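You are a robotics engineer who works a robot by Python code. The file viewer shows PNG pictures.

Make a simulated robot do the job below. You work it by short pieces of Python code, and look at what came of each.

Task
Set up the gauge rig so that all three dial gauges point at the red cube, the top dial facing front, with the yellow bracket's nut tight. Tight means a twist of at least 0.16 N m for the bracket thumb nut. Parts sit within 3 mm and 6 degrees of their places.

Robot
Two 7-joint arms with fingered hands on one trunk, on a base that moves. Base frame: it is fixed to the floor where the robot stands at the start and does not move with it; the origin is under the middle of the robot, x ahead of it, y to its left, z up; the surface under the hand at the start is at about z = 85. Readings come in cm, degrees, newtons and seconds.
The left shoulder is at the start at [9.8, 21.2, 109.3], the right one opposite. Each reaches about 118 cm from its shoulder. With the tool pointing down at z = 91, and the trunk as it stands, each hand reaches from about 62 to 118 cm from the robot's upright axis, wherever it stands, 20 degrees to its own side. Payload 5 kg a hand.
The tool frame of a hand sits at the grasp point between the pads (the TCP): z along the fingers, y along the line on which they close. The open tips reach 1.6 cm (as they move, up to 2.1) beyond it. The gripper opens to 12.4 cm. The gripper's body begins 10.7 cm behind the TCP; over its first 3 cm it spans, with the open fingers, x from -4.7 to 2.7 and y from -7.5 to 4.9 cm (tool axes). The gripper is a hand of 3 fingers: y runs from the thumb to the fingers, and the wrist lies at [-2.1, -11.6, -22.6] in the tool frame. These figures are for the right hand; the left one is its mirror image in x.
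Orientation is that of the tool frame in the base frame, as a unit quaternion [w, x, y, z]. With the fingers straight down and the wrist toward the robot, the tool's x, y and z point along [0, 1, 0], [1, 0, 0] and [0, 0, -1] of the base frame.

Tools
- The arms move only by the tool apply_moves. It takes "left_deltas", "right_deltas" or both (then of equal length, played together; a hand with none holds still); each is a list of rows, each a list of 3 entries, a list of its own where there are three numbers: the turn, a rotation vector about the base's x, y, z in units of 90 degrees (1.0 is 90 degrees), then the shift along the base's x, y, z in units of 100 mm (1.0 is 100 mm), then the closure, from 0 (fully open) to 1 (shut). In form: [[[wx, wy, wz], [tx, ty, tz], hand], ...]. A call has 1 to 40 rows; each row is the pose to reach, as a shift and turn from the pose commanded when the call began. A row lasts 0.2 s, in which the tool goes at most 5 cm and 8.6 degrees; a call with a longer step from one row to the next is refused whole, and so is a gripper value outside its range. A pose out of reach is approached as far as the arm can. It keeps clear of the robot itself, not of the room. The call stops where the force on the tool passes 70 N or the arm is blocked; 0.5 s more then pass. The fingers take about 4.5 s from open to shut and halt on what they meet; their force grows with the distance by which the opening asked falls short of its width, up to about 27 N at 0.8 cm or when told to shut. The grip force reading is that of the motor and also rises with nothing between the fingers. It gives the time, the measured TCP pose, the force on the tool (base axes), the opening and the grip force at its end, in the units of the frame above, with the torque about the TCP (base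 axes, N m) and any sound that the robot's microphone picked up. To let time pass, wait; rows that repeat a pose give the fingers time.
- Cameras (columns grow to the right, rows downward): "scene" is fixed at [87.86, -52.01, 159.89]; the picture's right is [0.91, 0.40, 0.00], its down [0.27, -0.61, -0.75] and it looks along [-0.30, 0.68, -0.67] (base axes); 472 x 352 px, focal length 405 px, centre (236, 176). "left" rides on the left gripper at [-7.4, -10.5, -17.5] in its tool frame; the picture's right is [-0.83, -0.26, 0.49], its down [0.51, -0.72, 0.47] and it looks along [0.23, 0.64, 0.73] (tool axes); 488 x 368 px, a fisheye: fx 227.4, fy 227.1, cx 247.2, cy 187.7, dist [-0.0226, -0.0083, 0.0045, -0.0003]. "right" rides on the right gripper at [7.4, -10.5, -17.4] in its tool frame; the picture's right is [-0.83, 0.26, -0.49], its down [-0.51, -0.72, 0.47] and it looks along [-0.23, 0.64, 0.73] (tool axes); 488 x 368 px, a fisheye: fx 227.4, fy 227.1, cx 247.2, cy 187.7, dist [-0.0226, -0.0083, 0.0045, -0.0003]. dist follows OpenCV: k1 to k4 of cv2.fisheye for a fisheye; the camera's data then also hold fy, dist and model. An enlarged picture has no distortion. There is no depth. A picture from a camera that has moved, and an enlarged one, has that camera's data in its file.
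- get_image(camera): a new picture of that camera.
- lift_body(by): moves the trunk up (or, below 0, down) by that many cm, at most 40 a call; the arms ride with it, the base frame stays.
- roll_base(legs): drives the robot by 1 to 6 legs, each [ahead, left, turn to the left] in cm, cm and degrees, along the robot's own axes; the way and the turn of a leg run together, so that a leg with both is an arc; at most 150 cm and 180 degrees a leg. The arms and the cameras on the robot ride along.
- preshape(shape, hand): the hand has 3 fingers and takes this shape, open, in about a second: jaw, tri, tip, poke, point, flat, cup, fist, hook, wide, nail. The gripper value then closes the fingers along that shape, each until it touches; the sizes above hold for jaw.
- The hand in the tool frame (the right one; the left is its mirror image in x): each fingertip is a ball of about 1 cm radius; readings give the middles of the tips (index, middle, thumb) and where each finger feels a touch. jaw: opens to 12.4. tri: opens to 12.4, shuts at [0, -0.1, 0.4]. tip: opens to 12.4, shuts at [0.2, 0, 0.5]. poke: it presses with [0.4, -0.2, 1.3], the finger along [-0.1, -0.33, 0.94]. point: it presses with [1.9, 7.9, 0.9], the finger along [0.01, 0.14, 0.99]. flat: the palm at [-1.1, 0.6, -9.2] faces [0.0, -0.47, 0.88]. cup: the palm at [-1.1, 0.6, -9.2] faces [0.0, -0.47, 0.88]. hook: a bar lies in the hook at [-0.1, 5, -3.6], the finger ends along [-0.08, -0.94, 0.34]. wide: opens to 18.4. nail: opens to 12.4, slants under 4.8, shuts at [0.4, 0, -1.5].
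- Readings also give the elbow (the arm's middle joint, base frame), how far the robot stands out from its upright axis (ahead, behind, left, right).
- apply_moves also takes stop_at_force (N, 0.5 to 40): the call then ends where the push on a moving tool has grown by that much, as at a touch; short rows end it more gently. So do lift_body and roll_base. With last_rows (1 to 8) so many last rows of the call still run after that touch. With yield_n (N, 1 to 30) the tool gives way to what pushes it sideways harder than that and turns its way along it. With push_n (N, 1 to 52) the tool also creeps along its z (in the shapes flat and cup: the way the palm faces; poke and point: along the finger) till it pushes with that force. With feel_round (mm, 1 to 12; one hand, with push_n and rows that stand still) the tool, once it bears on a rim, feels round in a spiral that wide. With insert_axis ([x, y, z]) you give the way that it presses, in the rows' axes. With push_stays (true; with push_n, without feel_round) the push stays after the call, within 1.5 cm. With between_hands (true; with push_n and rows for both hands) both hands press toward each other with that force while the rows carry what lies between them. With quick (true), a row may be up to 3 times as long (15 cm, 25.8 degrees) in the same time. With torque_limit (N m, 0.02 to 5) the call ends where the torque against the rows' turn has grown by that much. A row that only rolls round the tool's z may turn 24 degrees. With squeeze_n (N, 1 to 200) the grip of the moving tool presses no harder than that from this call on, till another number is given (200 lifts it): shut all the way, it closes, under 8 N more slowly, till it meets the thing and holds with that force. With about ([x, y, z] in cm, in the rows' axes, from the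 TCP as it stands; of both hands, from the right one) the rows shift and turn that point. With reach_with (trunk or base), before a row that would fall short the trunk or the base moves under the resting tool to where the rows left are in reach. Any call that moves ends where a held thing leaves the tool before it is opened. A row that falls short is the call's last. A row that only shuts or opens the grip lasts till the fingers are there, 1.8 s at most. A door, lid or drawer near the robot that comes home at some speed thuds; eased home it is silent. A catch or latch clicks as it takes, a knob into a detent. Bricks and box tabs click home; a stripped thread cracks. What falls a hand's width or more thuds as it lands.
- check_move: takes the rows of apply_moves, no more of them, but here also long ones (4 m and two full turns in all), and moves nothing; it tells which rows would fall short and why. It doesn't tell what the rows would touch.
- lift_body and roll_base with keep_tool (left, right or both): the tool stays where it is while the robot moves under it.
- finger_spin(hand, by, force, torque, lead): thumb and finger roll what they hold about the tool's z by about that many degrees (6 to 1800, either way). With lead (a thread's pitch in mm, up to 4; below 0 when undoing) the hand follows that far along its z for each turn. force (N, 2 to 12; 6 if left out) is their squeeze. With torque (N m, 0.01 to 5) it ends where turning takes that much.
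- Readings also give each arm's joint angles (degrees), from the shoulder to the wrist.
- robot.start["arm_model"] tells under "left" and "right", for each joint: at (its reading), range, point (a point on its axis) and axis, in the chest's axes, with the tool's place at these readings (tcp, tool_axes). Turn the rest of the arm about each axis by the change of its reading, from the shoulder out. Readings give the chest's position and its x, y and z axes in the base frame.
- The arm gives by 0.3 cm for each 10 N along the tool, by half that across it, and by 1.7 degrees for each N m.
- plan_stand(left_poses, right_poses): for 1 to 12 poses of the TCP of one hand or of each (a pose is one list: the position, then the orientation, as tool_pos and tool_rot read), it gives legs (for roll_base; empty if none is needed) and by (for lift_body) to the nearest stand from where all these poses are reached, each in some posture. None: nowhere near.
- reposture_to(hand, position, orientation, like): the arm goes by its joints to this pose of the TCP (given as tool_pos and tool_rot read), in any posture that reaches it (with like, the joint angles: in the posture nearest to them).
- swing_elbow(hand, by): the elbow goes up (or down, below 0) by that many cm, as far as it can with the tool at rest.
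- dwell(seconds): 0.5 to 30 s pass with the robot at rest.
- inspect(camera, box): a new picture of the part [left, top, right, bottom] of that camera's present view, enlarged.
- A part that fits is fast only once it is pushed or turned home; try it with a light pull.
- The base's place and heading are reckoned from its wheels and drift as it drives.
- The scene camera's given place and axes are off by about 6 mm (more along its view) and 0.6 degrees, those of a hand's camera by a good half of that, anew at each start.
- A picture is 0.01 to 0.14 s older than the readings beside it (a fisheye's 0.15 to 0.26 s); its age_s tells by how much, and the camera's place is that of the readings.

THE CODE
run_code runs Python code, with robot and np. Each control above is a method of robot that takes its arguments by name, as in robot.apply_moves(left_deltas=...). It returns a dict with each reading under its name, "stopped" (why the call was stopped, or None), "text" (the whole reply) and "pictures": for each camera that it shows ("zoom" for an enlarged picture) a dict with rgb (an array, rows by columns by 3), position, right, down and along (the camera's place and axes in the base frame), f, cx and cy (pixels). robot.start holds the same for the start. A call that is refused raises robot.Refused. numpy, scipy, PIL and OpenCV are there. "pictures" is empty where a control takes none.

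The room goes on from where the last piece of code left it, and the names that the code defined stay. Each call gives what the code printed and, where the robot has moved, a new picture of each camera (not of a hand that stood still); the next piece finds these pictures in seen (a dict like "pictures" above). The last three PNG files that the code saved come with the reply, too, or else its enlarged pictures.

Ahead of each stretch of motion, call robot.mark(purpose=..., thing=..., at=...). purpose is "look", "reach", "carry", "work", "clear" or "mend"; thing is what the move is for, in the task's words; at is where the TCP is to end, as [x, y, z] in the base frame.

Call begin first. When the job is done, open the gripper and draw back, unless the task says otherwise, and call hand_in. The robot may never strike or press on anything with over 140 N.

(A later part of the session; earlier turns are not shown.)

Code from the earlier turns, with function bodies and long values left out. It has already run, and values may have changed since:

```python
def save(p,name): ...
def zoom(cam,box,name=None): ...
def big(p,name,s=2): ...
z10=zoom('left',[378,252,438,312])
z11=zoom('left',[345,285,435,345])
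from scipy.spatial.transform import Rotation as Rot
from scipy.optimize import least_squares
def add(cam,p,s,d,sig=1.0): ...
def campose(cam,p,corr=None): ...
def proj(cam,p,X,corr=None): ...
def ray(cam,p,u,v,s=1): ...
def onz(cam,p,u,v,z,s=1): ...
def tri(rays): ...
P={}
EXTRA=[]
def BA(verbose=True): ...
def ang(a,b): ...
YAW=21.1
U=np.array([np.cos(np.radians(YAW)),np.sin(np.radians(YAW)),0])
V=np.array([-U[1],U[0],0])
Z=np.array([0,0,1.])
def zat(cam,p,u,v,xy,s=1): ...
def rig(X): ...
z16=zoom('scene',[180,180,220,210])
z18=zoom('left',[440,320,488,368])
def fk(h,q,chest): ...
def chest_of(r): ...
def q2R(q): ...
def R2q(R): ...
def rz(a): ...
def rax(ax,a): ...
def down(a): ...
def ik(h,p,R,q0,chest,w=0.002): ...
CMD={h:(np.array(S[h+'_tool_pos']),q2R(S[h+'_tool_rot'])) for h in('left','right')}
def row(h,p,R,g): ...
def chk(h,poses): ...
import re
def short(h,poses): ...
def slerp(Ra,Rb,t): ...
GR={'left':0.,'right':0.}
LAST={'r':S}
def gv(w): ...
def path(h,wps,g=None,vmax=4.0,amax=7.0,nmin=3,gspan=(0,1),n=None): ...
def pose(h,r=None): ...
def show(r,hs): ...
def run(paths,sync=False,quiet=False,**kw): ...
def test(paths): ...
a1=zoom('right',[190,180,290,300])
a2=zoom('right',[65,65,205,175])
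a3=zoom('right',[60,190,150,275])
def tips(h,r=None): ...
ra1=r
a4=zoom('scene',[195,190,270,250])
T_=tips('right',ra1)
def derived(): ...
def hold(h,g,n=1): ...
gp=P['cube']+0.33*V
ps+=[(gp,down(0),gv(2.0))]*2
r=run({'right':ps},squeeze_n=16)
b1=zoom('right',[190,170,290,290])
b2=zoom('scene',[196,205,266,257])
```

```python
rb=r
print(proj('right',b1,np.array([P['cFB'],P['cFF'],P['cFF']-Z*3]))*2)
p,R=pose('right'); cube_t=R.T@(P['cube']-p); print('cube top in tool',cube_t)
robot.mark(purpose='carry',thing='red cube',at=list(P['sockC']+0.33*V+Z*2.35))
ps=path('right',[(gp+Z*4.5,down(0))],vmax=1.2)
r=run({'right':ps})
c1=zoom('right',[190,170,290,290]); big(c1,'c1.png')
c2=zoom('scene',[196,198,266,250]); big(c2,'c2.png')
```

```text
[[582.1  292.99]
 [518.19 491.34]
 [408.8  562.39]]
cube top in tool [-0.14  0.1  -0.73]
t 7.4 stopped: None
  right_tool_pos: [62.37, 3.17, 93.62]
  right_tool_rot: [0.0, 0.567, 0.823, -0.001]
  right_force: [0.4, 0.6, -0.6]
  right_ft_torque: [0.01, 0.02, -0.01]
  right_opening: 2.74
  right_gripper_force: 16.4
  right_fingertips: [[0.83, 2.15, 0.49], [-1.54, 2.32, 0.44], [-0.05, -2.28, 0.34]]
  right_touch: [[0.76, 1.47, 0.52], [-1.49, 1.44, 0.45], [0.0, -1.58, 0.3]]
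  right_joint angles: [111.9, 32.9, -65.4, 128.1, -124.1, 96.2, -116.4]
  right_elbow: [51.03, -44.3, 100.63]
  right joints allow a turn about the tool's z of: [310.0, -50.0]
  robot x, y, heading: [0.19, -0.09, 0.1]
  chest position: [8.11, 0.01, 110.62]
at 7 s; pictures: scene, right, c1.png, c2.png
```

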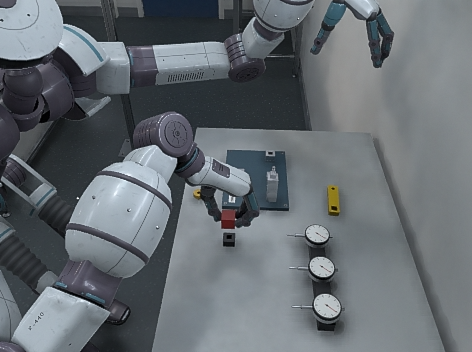

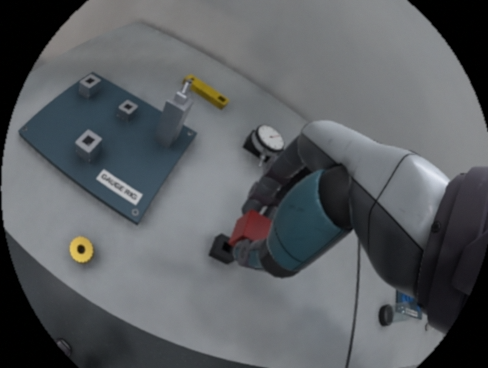

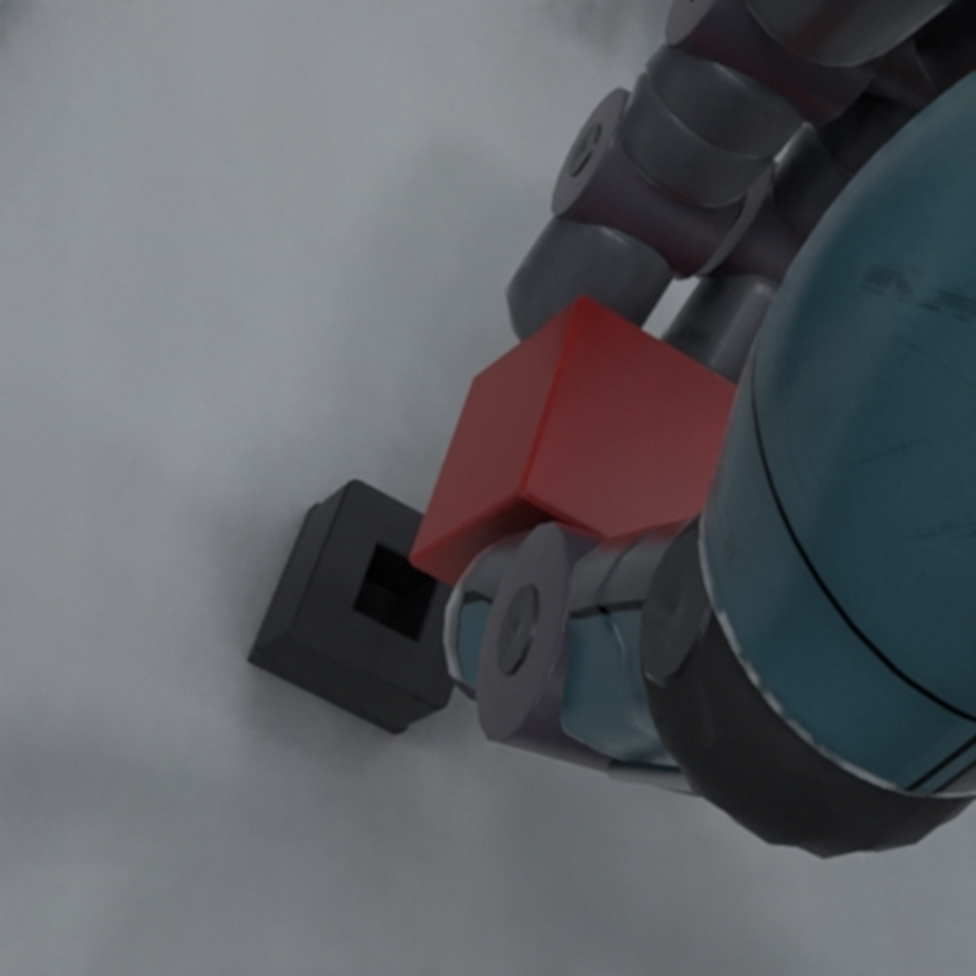

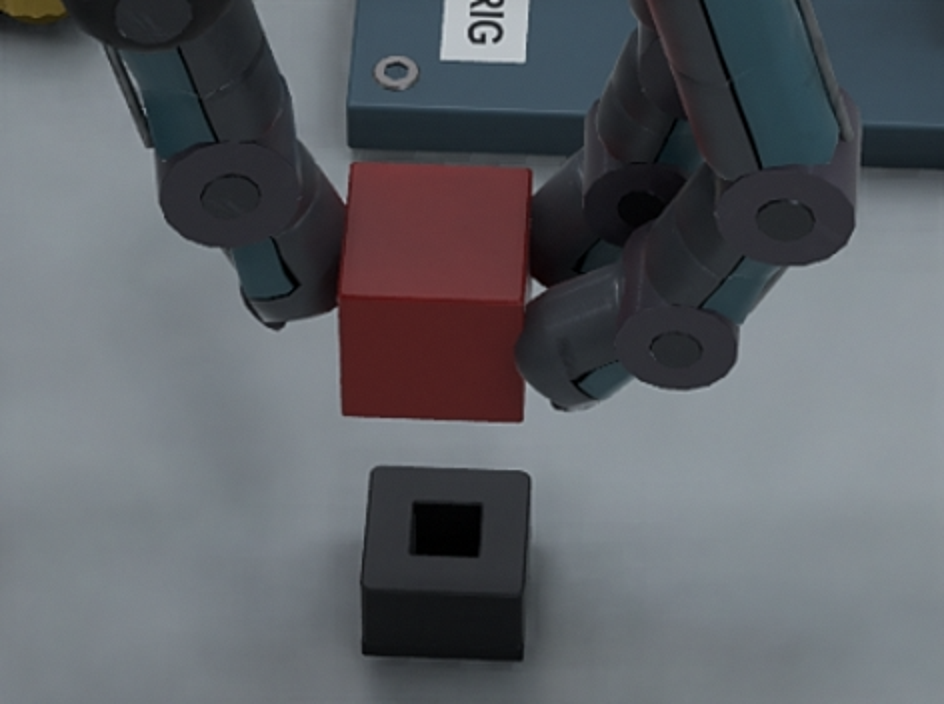

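```python
def W(u,v,z): X=P['stud']+u*U+v*V; X[2]=z; return X
Rd=down(0)
seat=P['sockC']+Z*2.97-Rd@cube_t
ps=path('right',[(W(-10,9,98),Rd),(seat+Z*6,Rd),(seat+Z*2.0,Rd)],vmax=3.0)
print([rig(x[0]).round(1).tolist() for x in ps]); print(test({'right':ps}))
r=run({'right':ps})
d1=zoom('right',[170,170,290,290]); big(d1,'d1.png')
d2=zoom('scene',[236,140,306,192]); big(d2,'d2.png')
d3=zoom('left',[355,265,435,335]); big(d3,'d3.png')
p,R=pose('right'); print('cube axis err',rig(p+R@(cube_t+[0,0,4]))-rig(P['sockC']))
print({k:(proj('right',d1,P[k])*2).round() for k in ['sockC','sockF','sockL']})
```

```text
[[-10.0, -12.5, 93.8], [-10.0, -10.6, 94.2], [-9.9, -7.8, 94.7], [-9.8, -5.0, 95.3], [-9.6, -2.2, 95.8], [-9.2, 0.6, 96.3], [-8.7, 3.4, 96.7], [-7.8, 6.1, 97.1], [-5.9, 8.1, 97.2], [-3.2, 7.9, 96.6], [-0.9, 7.5, 94.9], [-0.2, 7.4, 93.2], [-0.1, 7.4, 92.2]]
every row is in reach
t 9.0 stopped: stopped in row 5 (right hand): the held thing left the tool; the commanded pose is now the measured one
  right_tool_pos: [58.99, 13.12, 95.73]
  right_tool_rot: [0.0, 0.567, 0.823, -0.002]
  right_force: [-0.3, 0.4, 0.5]
  right_ft_torque: [0.01, 0.01, -0.01]
  right_opening: 2.11
  right_gripper_force: 0.1
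  right_fingertips: [[0.83, 2.09, 0.53], [-1.51, 1.9, 0.37], [0.01, -2.14, 0.19]]
  right_joint angles: [118.3, 20.0, -70.7, 124.6, -123.5, 100.3, -106.2]
  right_elbow: [55.59, -34.32, 104.59]
  right joints allow a turn about the tool's z of: [300.0, -50.0]
  robot x, y, heading: [0.19, -0.1, 0.1]
  chest position: [8.2, -0.15, 110.65]
  stopped in row 5 (right hand): the held thing left the tool; the commanded pose is now the measured one
cube axis err [ -9.54 -10.49   4.48]
{'sockC': array([ 157., -111.]), 'sockF': array([-79., 214.]), 'sockL': array([-270., -396.])}
at 9 s; pictures: scene, right, d1.png, d2.png, d3.png
```

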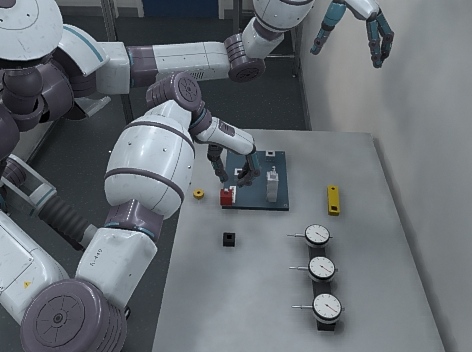

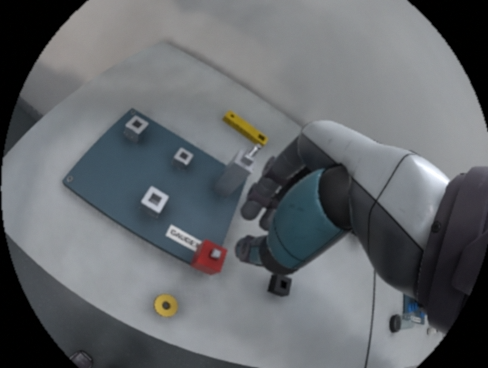

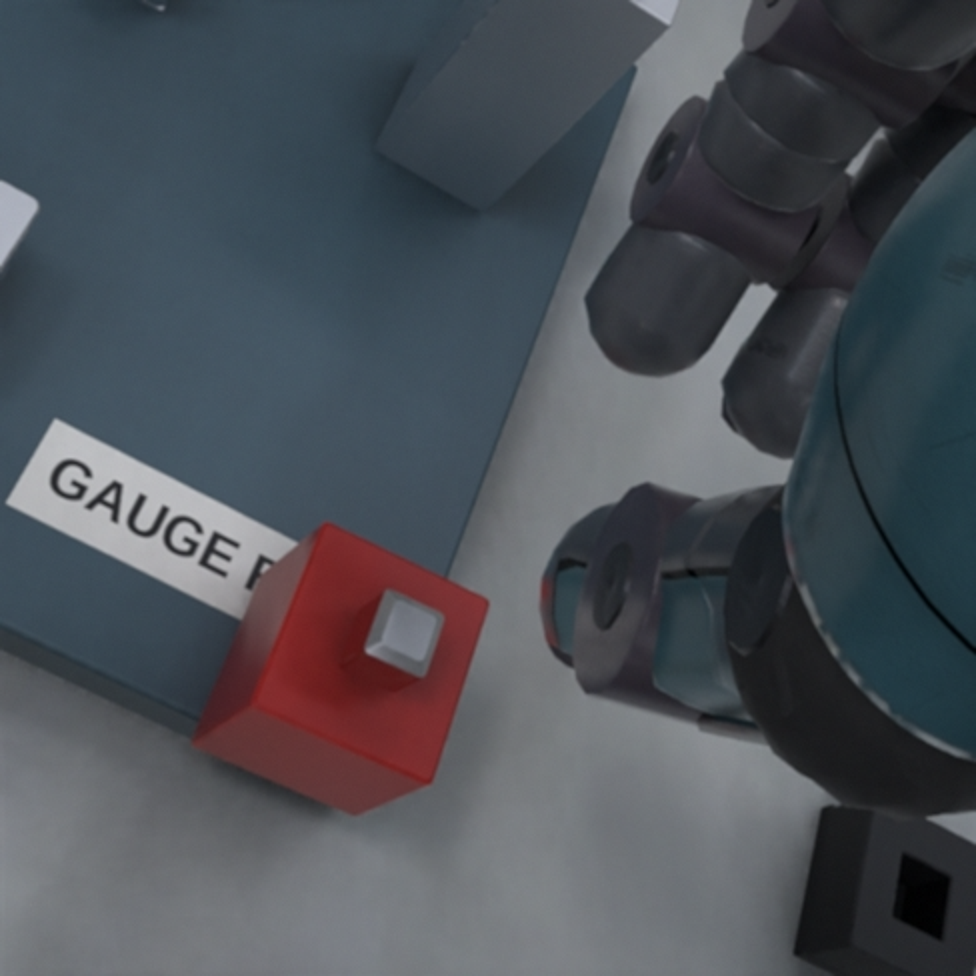

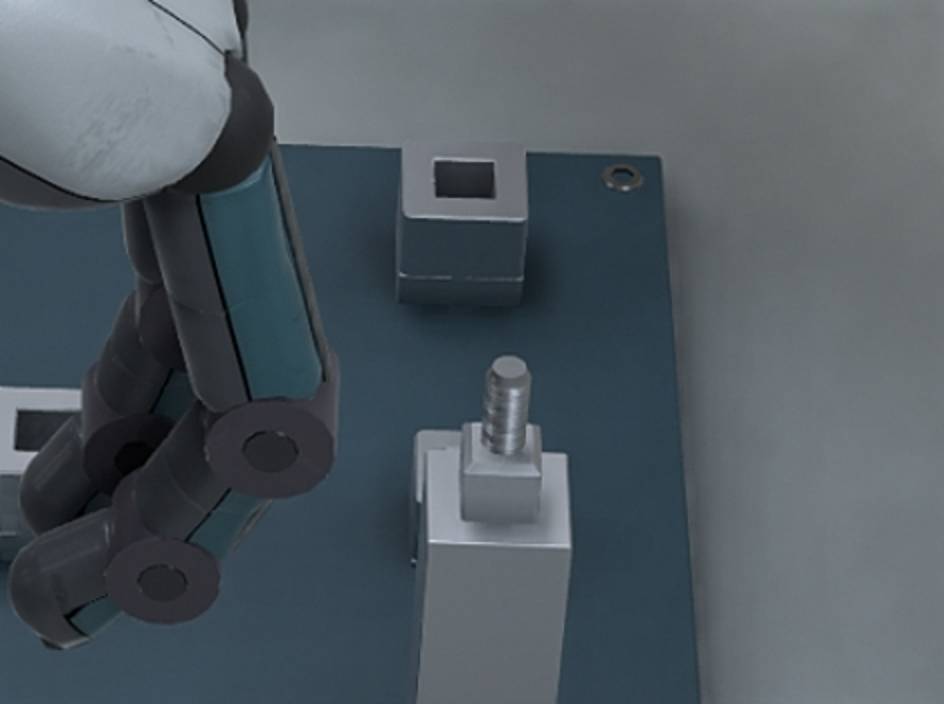

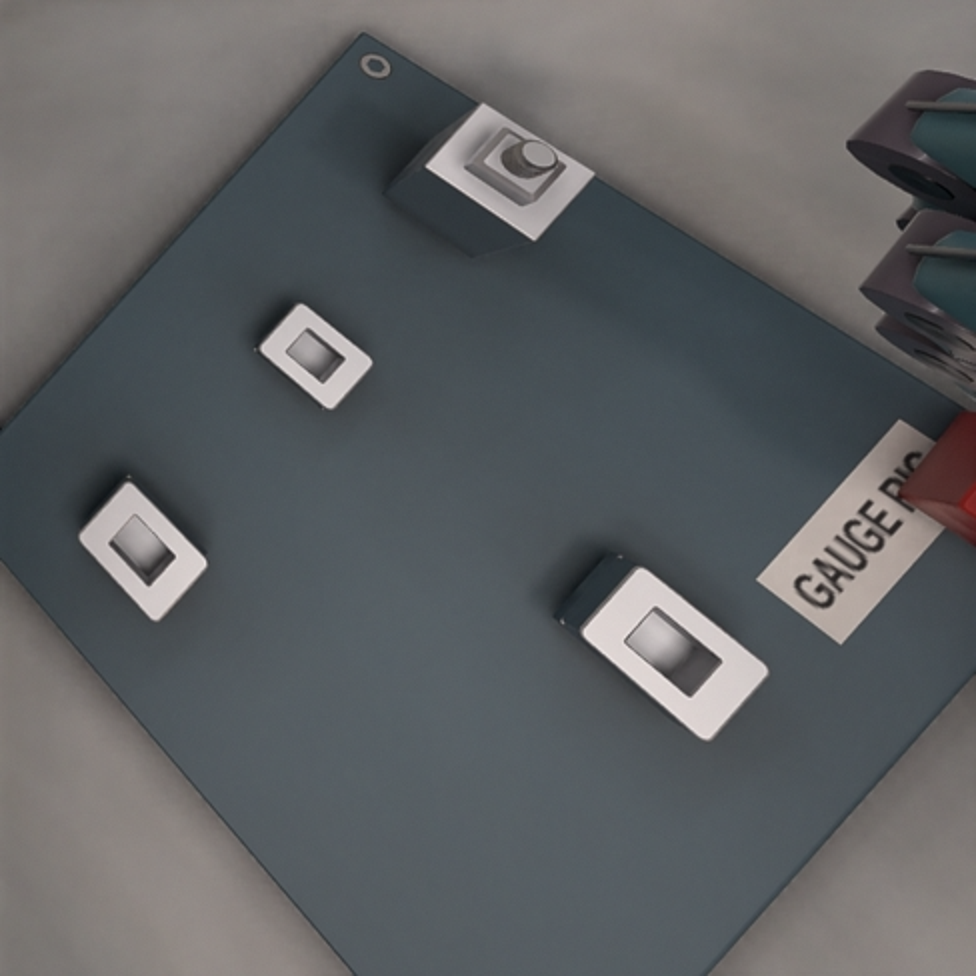

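```python
e1=zoom('scene',[200,175,260,220]); big(e1,'e1.png')
e2=zoom('right',[110,105,270,235]); big(e2,'e2.png')
cs=np.array([onz('right',d1,u,v,89.22,2) for u,v in [(327,521),(491,602),(432,785),(251,704)]])
print([rig(c) for c in cs],[np.linalg.norm(cs[i]-cs[i-1]).round(2) for i in range(4)])
print(zat('right',d1,193,744,cs[3],2),zat('right',d1,356,816,cs[2],2))
print('peg',zat('right',d1,407,633,cs.mean(0),2))
print(proj('scene',e1,cs)*2)
print({k:(proj('right',e2,P[k])*2).round() for k in ['sockC','sockF','sockL','stud','bR','pFF','pFB']})
```

```text
[array([-10.07,  -0.33,  89.22]), array([-10.02,  -3.28,  89.22]), array([-12.95,  -3.36,  89.22]), array([-13.02,  -0.38,  89.22])] [np.float64(2.96), np.float64(2.95), np.float64(2.93), np.float64(2.98)]
(86.34, 0.03) (86.17, 0.03)
peg (90.34, 0.01)
[[501.52 225.87]
 [495.09 354.79]
 [309.45 352.29]
 [318.55 222.21]]
{'sockC': array([520., 433.]), 'sockF': array([355., 660.]), 'sockL': array([222., 234.]), 'stud': array([912., 384.]), 'bR': array([776., 223.]), 'pFF': array([787., 466.]), 'pFB': array([818., 400.])}
at 9 s; pictures: e1.png, e2.png
```

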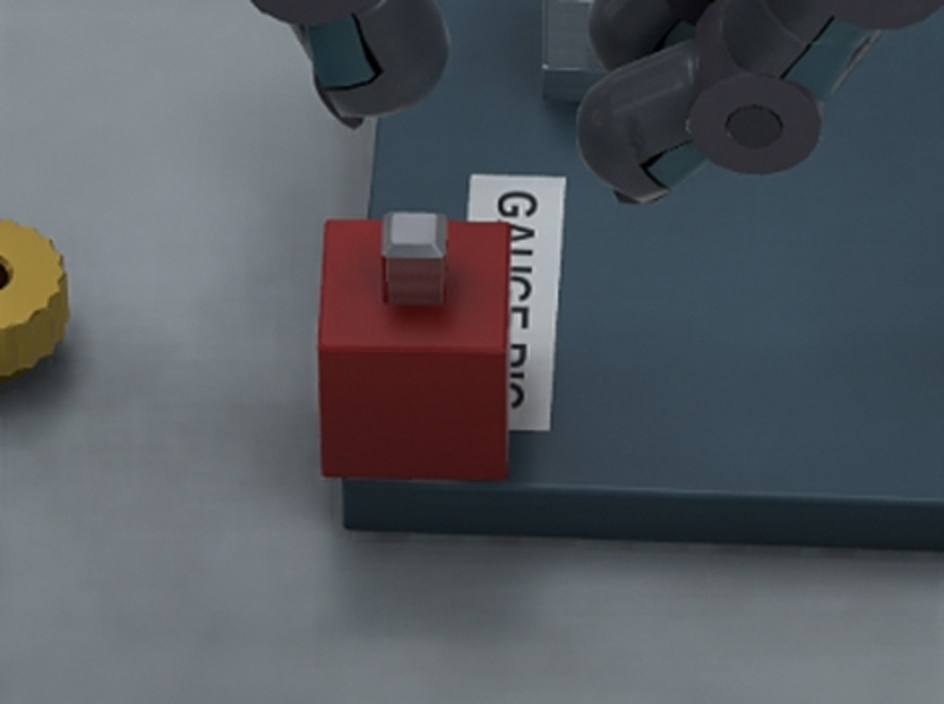

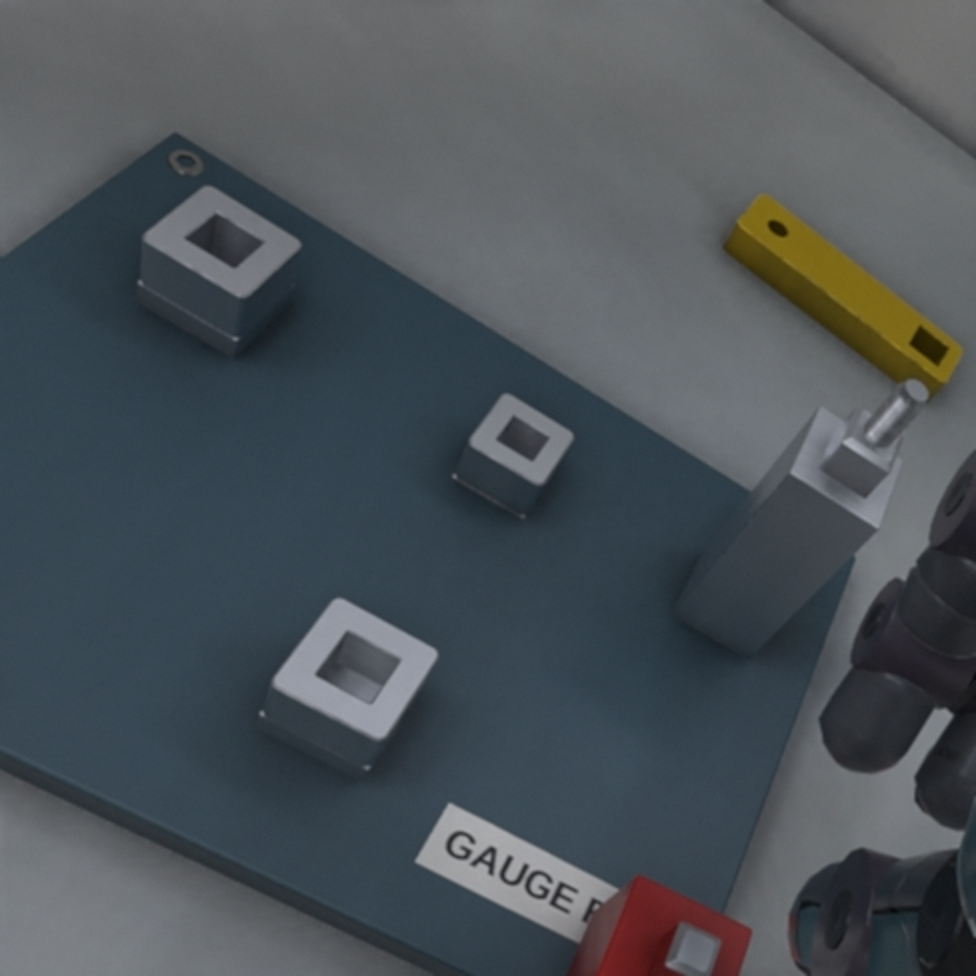

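```python
cc=cs.mean(0)-Z*1.49
def lean(t,a=0): # hand leans toward its tool +x side by t degrees
    R=down(a); return rax(R[:,1],-t)@R
print(lean(35)[:,2]@V)
for A,B in ((-55,35),(-45,45),(-60,30)):
    RA,RB=lean(A,1.2),lean(B,1.2)
    sc=P['sockC']+Z*1.5
    print(A,B,short('right',[(cc-6*RA[:,2],RA),(cc,RA),(cc+Z*2,lean(0)),(cc,RB),(cc,lean(0)),(cc,RA),(cc+Z*8+V*8,lean(0)),(sc+Z*5,lean(B)),(sc,lean(B))]))
```

```text
-0.5735764363510462
-55 35 OK
-45 45 OK
-60 30 OK
at 9 s; pictures: scene
```

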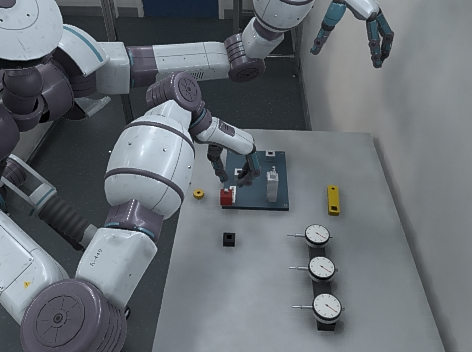

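```python
LA,LB=-50,40
RA,RB=lean(LA,1.2),lean(LB,1.2)
robot.mark(purpose='mend',thing='red cube',at=list(cc))
pre=cc-7*RA[:,2]
ps=path('right',[(pre,RA)],g=gv(6))
r=run({'right':ps},quiet=True); print(r['stopped'])
r=robot.preshape(shape='tip',hand='right'); LAST['r']=r; GR['right']=0; show(r,['right'])
f1=zoom('scene',[170,140,290,260]); big(f1,'f1.png')
```

```text
None
t 12.3 stopped: None
  right_tool_pos: [58.8, 8.86, 92.27]
  right_tool_rot: [-0.352, 0.507, 0.752, 0.233]
  right_force: [-0.5, 0.0, -1.1]
  right_ft_torque: [0.0, 0.02, 0.01]
  right_opening: 11.56
  right_gripper_force: 0.1
  right_fingertips: [[0.01, 7.11, 0.28], [-1.29, -0.33, -5.22], [-0.03, -7.18, 0.23]]
  right_joint angles: [87.6, 41.9, -52.2, 128.8, -113.0, 55.7, -109.8]
  right_elbow: [40.53, -50.92, 88.02]
  robot x, y, heading: [0.19, -0.09, 0.1]
  chest position: [8.11, 0.09, 110.58]
at 13 s; pictures: scene, right, f1.png
```

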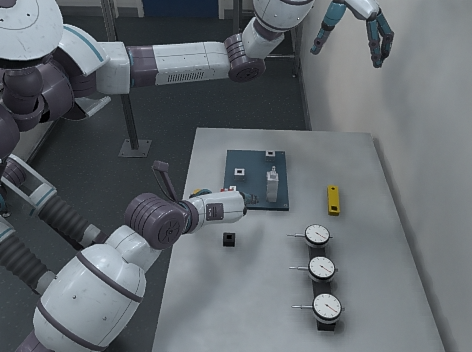

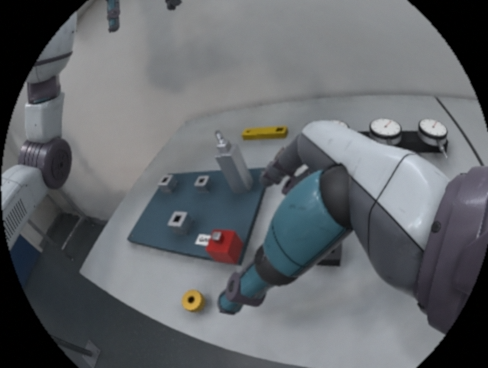

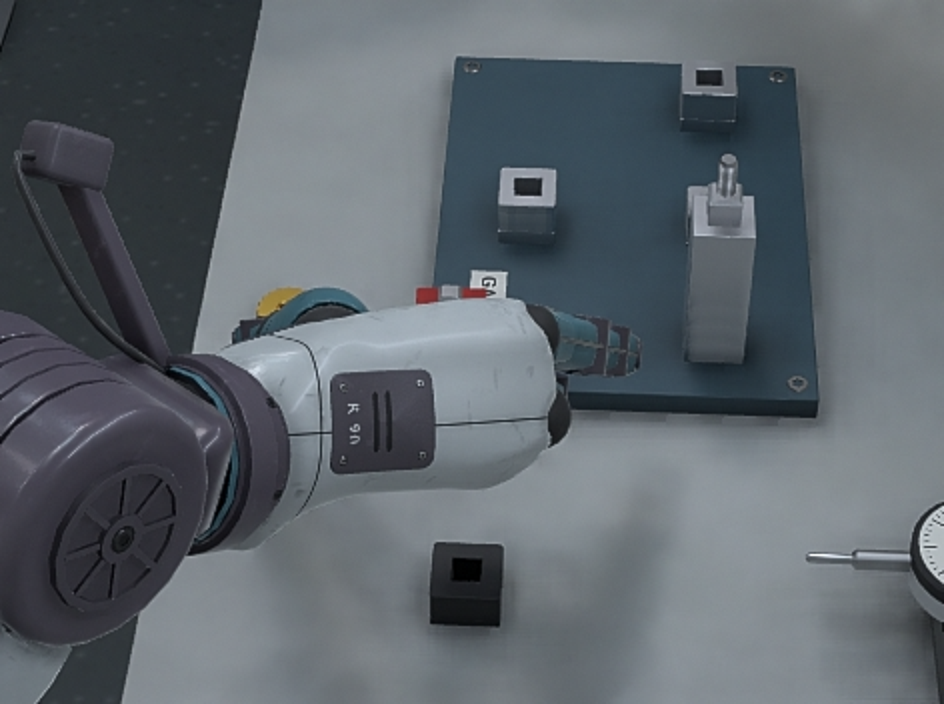

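```python
g1=zoom('right',[150,165,270,275]); big(g1,'g1.png')
print(proj('right',g1,cs)*2)
print({k:(proj('right',g1,P[k])*2).round() for k in ['sockC','sockF','sockL']})
```

```text
[[549.98 540.69]
 [708.32 550.63]
 [649.26 722.57]
 [479.96 704.7 ]]
{'sockC': array([462., 173.]), 'sockF': array([267., 459.]), 'sockL': array([173., 164.])}
at 15 s; pictures: g1.png
```

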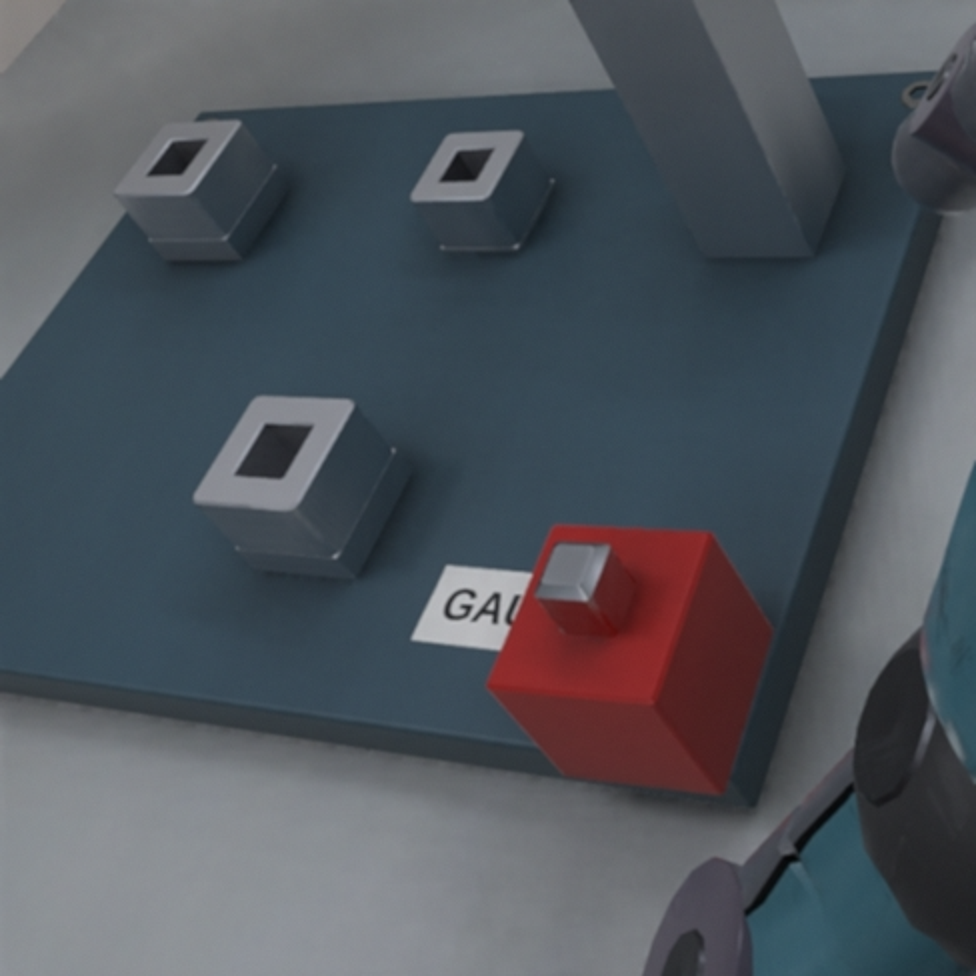

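```python
def fitpose(obs,p0,R0_,sp=(1,1,1),sr=(10,10,10)):
    """obs: (cam,pic,model point,(u,v) in 2x px)"""
    def res(x):
        R=Rot.from_rotvec(np.radians(x[3:])).as_matrix()@R0_
        return np.concatenate([(proj(c,p,p0+x[:3]+R@np.array(m,float))*2-uv)/1.5 for c,p,m,uv in obs]+[x[:3]/np.array(sp),x[3:]/np.array(sr)])
    s=least_squares(res,np.zeros(6)); x=s.x
    print('fit d',x,'rms px',(np.sqrt((res(x)[:-6]**2).mean())*1.5).round(2))
    return p0+x[:3],Rot.from_rotvec(np.radians(x[3:])).as_matrix()@R0_
RR=rz(YAW); h_=1.49
ob=[('right',g1,m,uv) for m,uv in [((h_,h_,h_),(553,524)),((h_,-h_,h_),(712,532)),((-h_,-h_,h_),(656,705)),((-h_,h_,h_),(487,686)),((h_,-h_,-h_),(775,632)),((-h_,-h_,-h_),(724,794)),((-h_,h_,-h_),(566,775))]]
cc2,Rc=fitpose(ob,cc,RR,sp=(.3,.3,.1),sr=(.3,.3,3))
print(rig(cc2),'cmd-read',CMD['right'][0]-pose('right')[0])
gp=cc2+Z*0.1-RA@np.array([0.05,0,0.45])
ps=path('right',[(gp,RA)],g=gv(4.6),vmax=2)
print(len(ps))
r=run({'right':ps})
g2=zoom('right',[190,170,290,290]); big(g2,'g2.png')
print([rig(t) for t in tips('right')])
```

```text
fit d [ 0.3   0.21 -0.07  0.18  0.01  1.53] rms px 1.14
[-11.16  -1.75  87.66] cmd-read [ 0.02 -0.18 -0.04]
14
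t 20.3 stopped: None
  right_tool_pos: [57.14, 13.59, 88.02]
  right_tool_rot: [-0.352, 0.507, 0.752, 0.233]
  right_force: [-0.4, 0.2, 0.2]
  right_ft_torque: [-0.01, 0.02, 0.0]
  right_opening: 4.73
  right_gripper_force: 0.1
  right_fingertips: [[0.02, 3.33, 0.47], [-1.32, -0.42, -5.65], [-0.01, -3.59, 0.34]]
  right_joint angles: [84.5, 36.4, -56.1, 128.5, -122.8, 55.8, -106.1]
  right_elbow: [41.44, -47.27, 84.26]
  right joints allow a turn about the tool's z of: [360.0, -40.0]
  robot x, y, heading: [0.19, -0.09, 0.1]
  chest position: [8.12, 0.09, 110.58]
[array([-7.88, -1.58, 87.71]), array([-11.5 ,  -7.2 ,  90.65]), array([-14.8 ,  -1.83,  87.82])]
at 20 s; pictures: scene, right, g2.png
```

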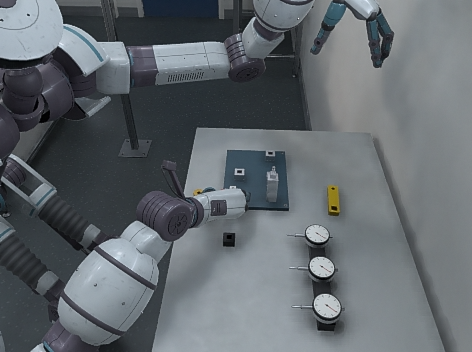

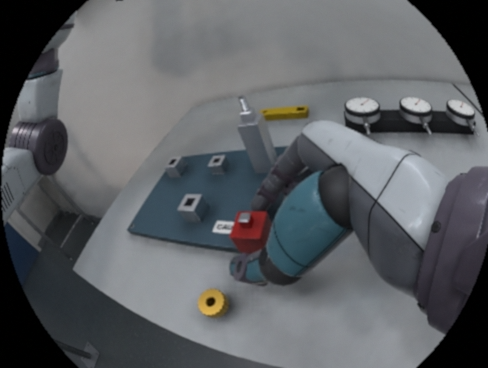

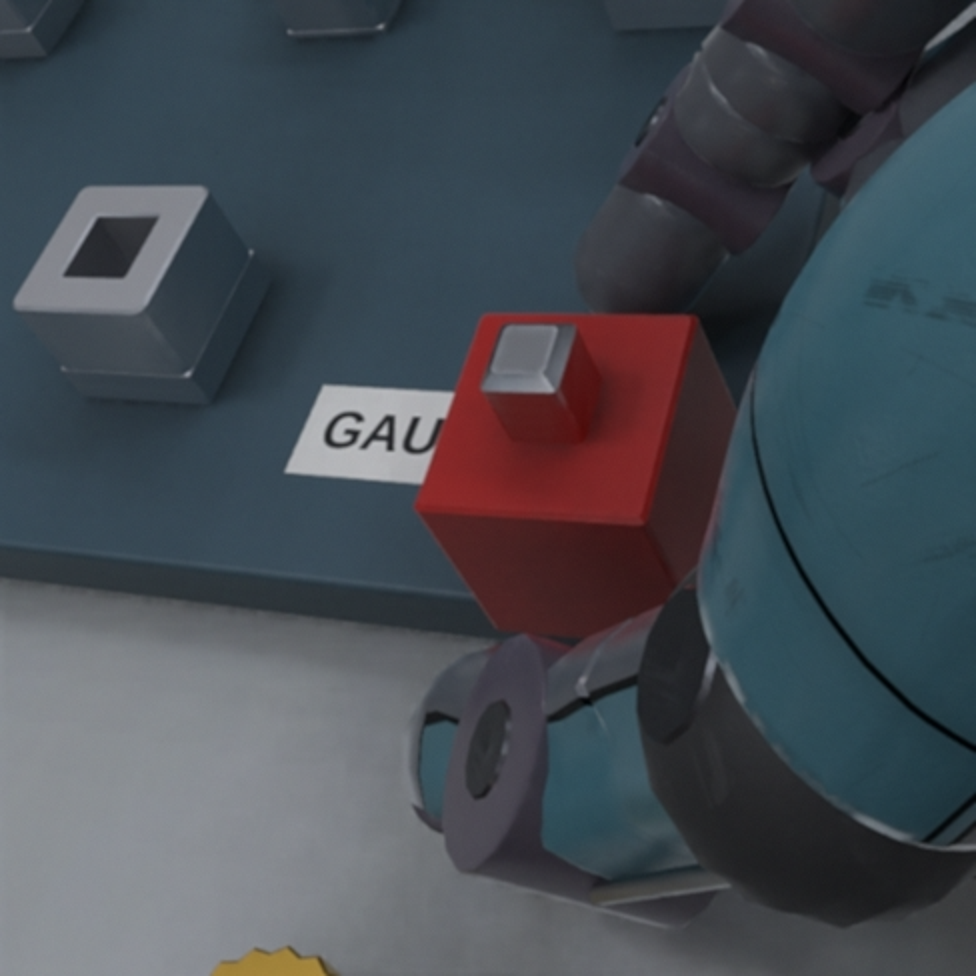

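```python
ob=[('right',g2,m,uv) for m,uv in [((h_,h_,h_),(482,313)),((h_,-h_,h_),(697,315)),((-h_,-h_,h_),(645,524)),((-h_,h_,h_),(415,510)),((-h_,h_,-h_),(497,631))]]
cc3,Rc=fitpose(ob,cc2,RR,sp=(.3,.3,.2),sr=(.3,.3,3))
p,R=pose('right'); print(rig(cc3),R.T@(cc3-p))
r=run({'right':hold('right',1.0,2)},squeeze_n=12)
g3=zoom('right',[190,170,290,290]); big(g3,'g3.png')
```

```text
fit d [-0.12 -0.19  0.04  0.17 -0.01  1.88] rms px 0.51
[-11.34  -1.88  87.7 ] [-0.15 -0.14  0.31]
t 22.2 stopped: None
  right_tool_pos: [57.14, 13.59, 88.04]
  right_tool_rot: [-0.352, 0.507, 0.752, 0.233]
  right_force: [-0.1, -0.5, 0.2]
  right_mean force: [0.2, 0.01, -0.1]
  right_ft_torque: [-0.03, 0.02, 0.01]
  right_opening: 2.4
  right_gripper_force: 11.9
  right_fingertips: [[0.19, 2.01, 0.49], [-1.29, -0.34, -6.66], [-0.03, -2.54, 0.26]]
  right_touch: [[0.16, 1.26, 0.52], -, [0.01, -1.65, 0.39]]
  right_joint angles: [84.5, 36.4, -56.0, 128.5, -122.8, 55.8, -106.1]
  right_elbow: [41.44, -47.27, 84.26]
  right joints allow a turn about the tool's z of: [360.0, -40.0]
  robot x, y, heading: [0.19, -0.09, 0.1]
  chest position: [8.11, 0.09, 110.58]
at 22 s; pictures: scene, right, g3.png
```

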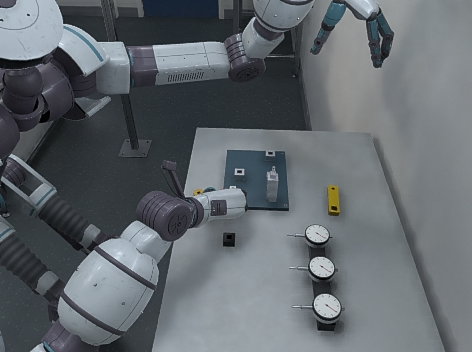

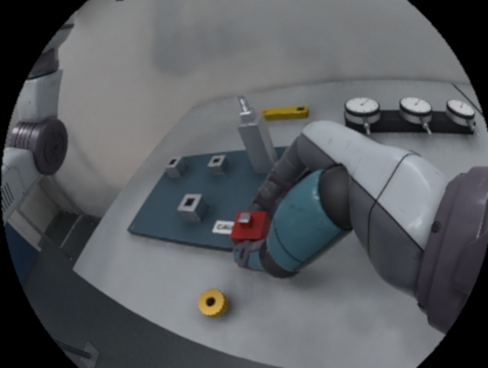

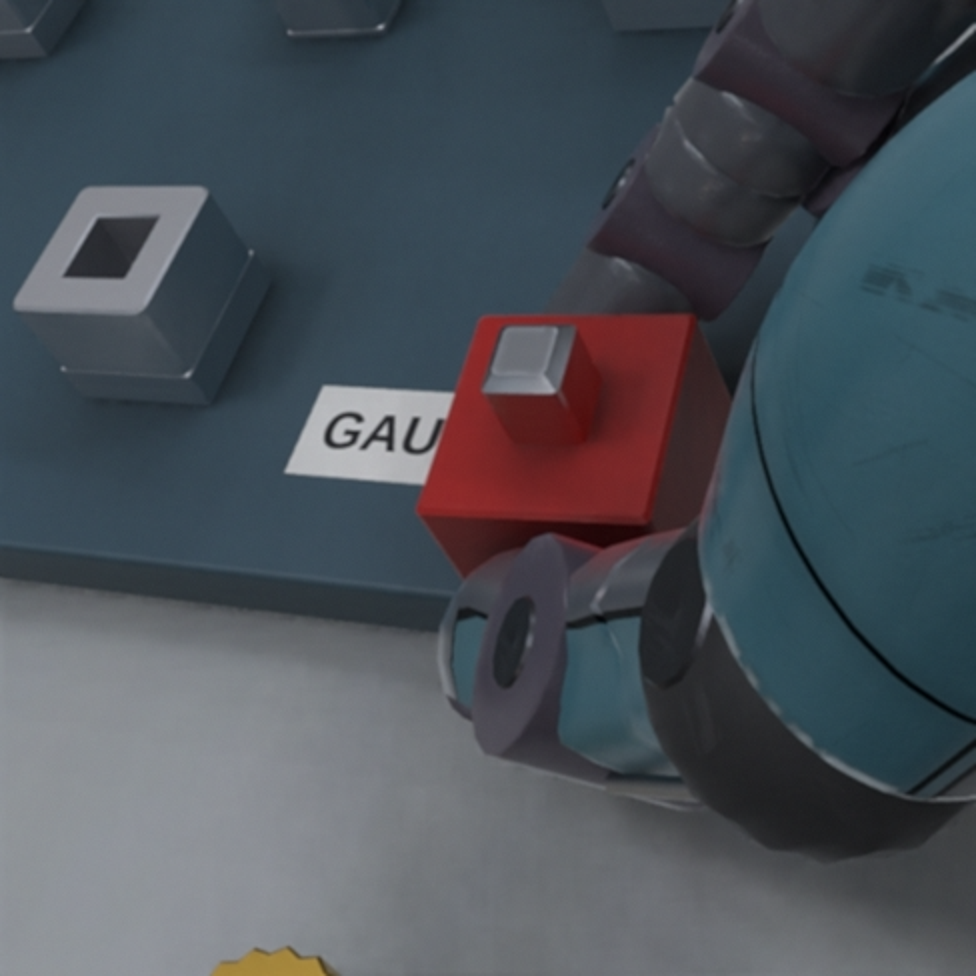

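```python
ob=[('right',g3,m,uv) for m,uv in [((h_,h_,h_),(480,316)),((h_,-h_,h_),(695,313)),((-h_,-h_,h_),(648,523)),((-h_,h_,h_),(417,514))]]
cc4,Rc=fitpose(ob,cc3,RR,sp=(.3,.3,.02),sr=(.5,.5,5))
p,R=pose('right'); ct=R.T@(cc4-p); cRt=R.T@Rc; print(ct)
RB=lean(40,-1.5)
put=W(-9.9,-1.0,86.22+1.49)
ps=path('right',[(CMD['right'][0]+Z*3,lean(-40,1)),(put+Z*3.4,lean(30,-1)),(put+Z*0.6-RB@ct,RB)],vmax=1.2,amax=7)
print(len(ps),test({'right':ps}))
r=run({'right':ps})
g4=zoom('right',[190,170,290,290]); big(g4,'g4.png')
g5=zoom('scene',[200,170,266,220]); big(g5,'g5.png')
```

```text
fit d [ 0.01 -0.02  0.    0.07 -0.31  3.07] rms px 0.47
[-0.18 -0.14  0.31]
17 every row is in reach
t 26.1 stopped: None
  right_tool_pos: [57.98, 15.4, 88.5]
  right_tool_rot: [0.282, 0.543, 0.766, -0.197]
  right_force: [0.2, -0.2, -0.6]
  right_ft_torque: [0.0, 0.03, -0.01]
  right_opening: 2.36
  right_gripper_force: 12.2
  right_fingertips: [[0.19, 2.01, 0.49], [-1.22, -0.33, -7.03], [0.08, -2.55, 0.42]]
  right_touch: [[0.18, 1.24, 0.55], -, [0.12, -1.62, 0.38]]
  right_joint angles: [141.2, -2.0, -104.1, 114.7, -118.4, 108.7, -99.7]
  right_elbow: [55.99, -15.9, 121.09]
  right joints allow a turn about the tool's z of: [60.0, -60.0]
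  robot x, y, heading: [0.19, -0.09, 0.1]
  chest position: [8.13, 0.09, 110.54]
at 26 s; pictures: scene, right, g4.png, g5.png
```

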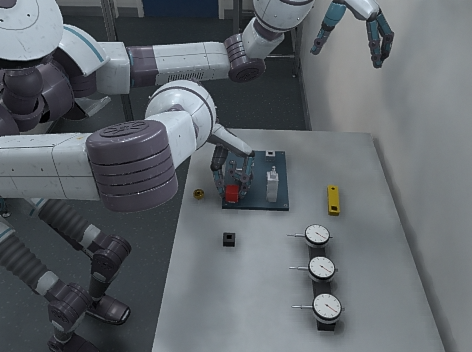

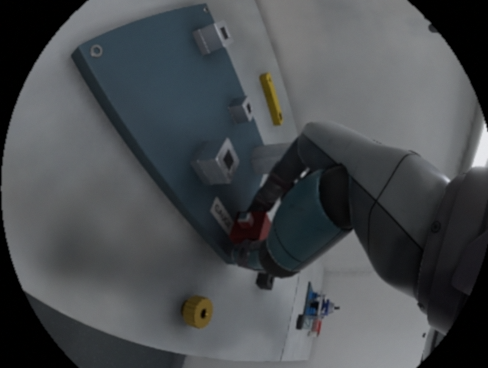

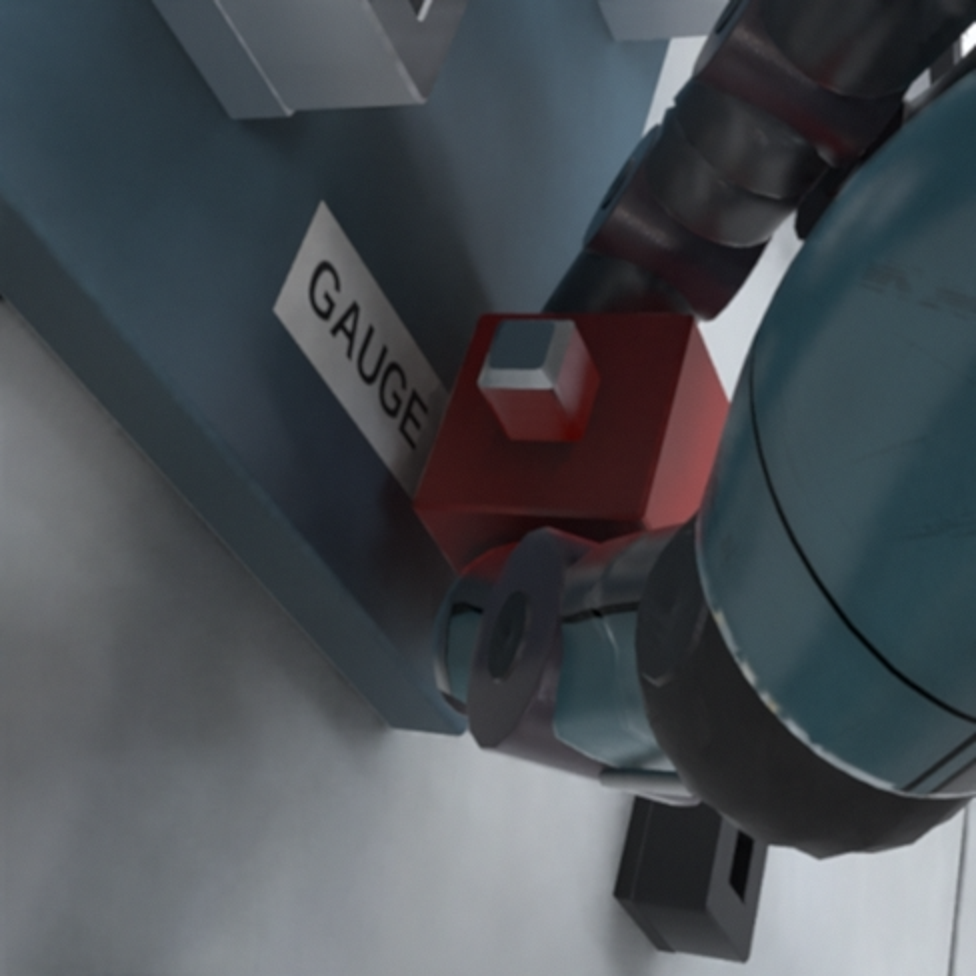

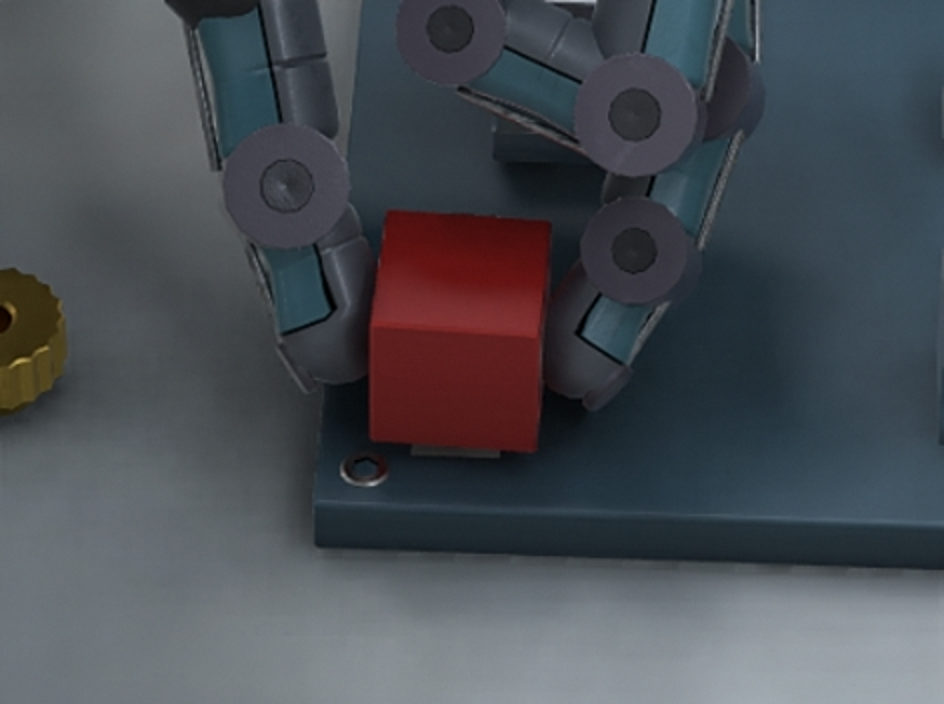

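```python
p0=CMD['right'][0]
r=run({'right':[(p0-Z*d,RB,1.0) for d in (0.2,0.35,0.5,0.6,0.7)]},stop_at_force=3)
pB,RBm=pose('right'); ccB=pB+RBm@ct; print(rig(ccB))
```

```text
t 27.9 stopped: stopped in row 5 (right hand): the force on the tool changed by as much as was asked; the commanded pose now lies on the row's line, as far along as the tool got
  right_tool_pos: [57.86, 15.51, 87.94]
  right_tool_rot: [0.281, 0.543, 0.767, -0.196]
  right_force: [1.1, -0.8, 1.3]
  right_ft_torque: [0.03, -0.02, -0.01]
  right_opening: 2.36
  right_gripper_force: 12.2
  right_fingertips: [[0.19, 2.01, 0.49], [-1.22, -0.33, -7.03], [-0.09, -2.5, 0.4]]
  right_touch: [[0.14, 1.28, 0.44], -, [-0.06, -1.64, 0.37]]
  right_joint angles: [139.3, -1.9, -103.6, 114.7, -120.0, 109.9, -100.1]
  right_elbow: [56.0, -16.13, 119.65]
  right joints allow a turn about the tool's z of: [60.0, -60.0]
  robot x, y, heading: [0.19, -0.09, 0.1]
  chest position: [8.1, 0.09, 110.63]
  stopped in row 5 (right hand): the force on the tool changed by as much as was asked; the commanded pose now lies on the row's line, as far along as the tool got
[-9.99 -0.82 87.81]
at 28 s; pictures: scene, right
```

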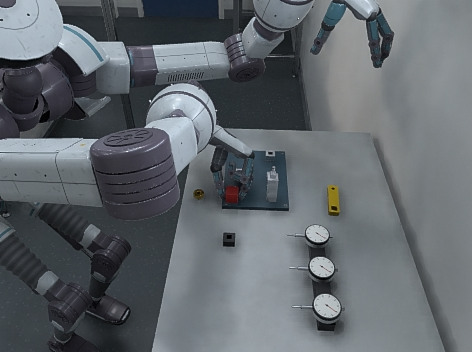

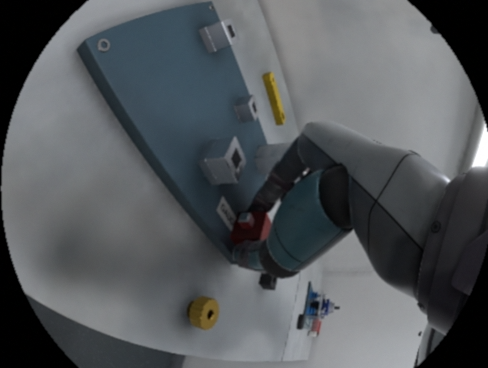

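```python
CMD['right']=(np.array([p0[0],p0[1],pB[2]]),RB)
def run(paths,sync=False,quiet=False,**kw):
    args={h+'_deltas':[row(h,*x) for x in ps] for h,ps in paths.items()}
    r=robot.apply_moves(**args,**kw); LAST['r']=r
    for h,ps in paths.items():
        GR[h]=ps[-1][2]
        st=r['stopped'] or ''
        if "on the row's line" in st and not sync:
            i=int(re.search(r'row (\d+)',st).group(1))-1
            a=CMD[h][0] if i==0 else ps[i-1][0]; d=ps[i][0]-a; pm=pose(h,r)[0]
            CMD[h]=(a+d*((pm-a)@d)/max(d@d,1e-9),ps[i][1])
        else: CMD[h]=pose(h,r) if (st or sync) else (ps[-1][0],ps[-1][1])
    if not quiet: show(r,paths.keys())
    elif r['stopped']: print('STOPPED',r['stopped'])
    return r
RA2=lean(-50,-1.0)
cc5=ccB.copy(); cc5[2]=87.73
gp=cc5+Z*0.05-RA2@np.array([0.05,-0.15,0.42])+np.array([0.05,-0.15,0])
op=hold('right',gv(4.8)); GR['right']=gv(4.8)
ps=op+path('right',[(gp+Z*1.0,lean(-5,-1.2)),(gp,RA2)],amax=7.5)
print(len(ps),test({'right':ps}))
r=run({'right':ps})
g6=zoom('right',[190,170,290,290]); big(g6,'g6.png')
```

```text
16 every row is in reach
t 32.4 stopped: None
  right_tool_pos: [58.14, 14.78, 87.96]
  right_tool_rot: [-0.347, 0.521, 0.742, 0.24]
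  right_force: [-0.6, 0.2, -0.9]
  right_ft_torque: [0.01, -0.02, 0.02]
  right_opening: 4.79
  right_gripper_force: 0.1
  right_fingertips: [[-0.02, 3.35, 0.56], [-1.22, -0.38, -5.73], [0.01, -3.55, 0.41]]
  right_joint angles: [107.2, 41.5, -81.7, 127.7, -128.9, 40.5, -86.8]
  right_elbow: [46.42, -50.31, 97.87]
  right joints allow a turn about the tool's z of: [360.0, -150.0]
  robot x, y, heading: [0.19, -0.09, 0.1]
  chest position: [8.04, 0.03, 110.7]
at 32 s; pictures: scene, right, g6.png
```

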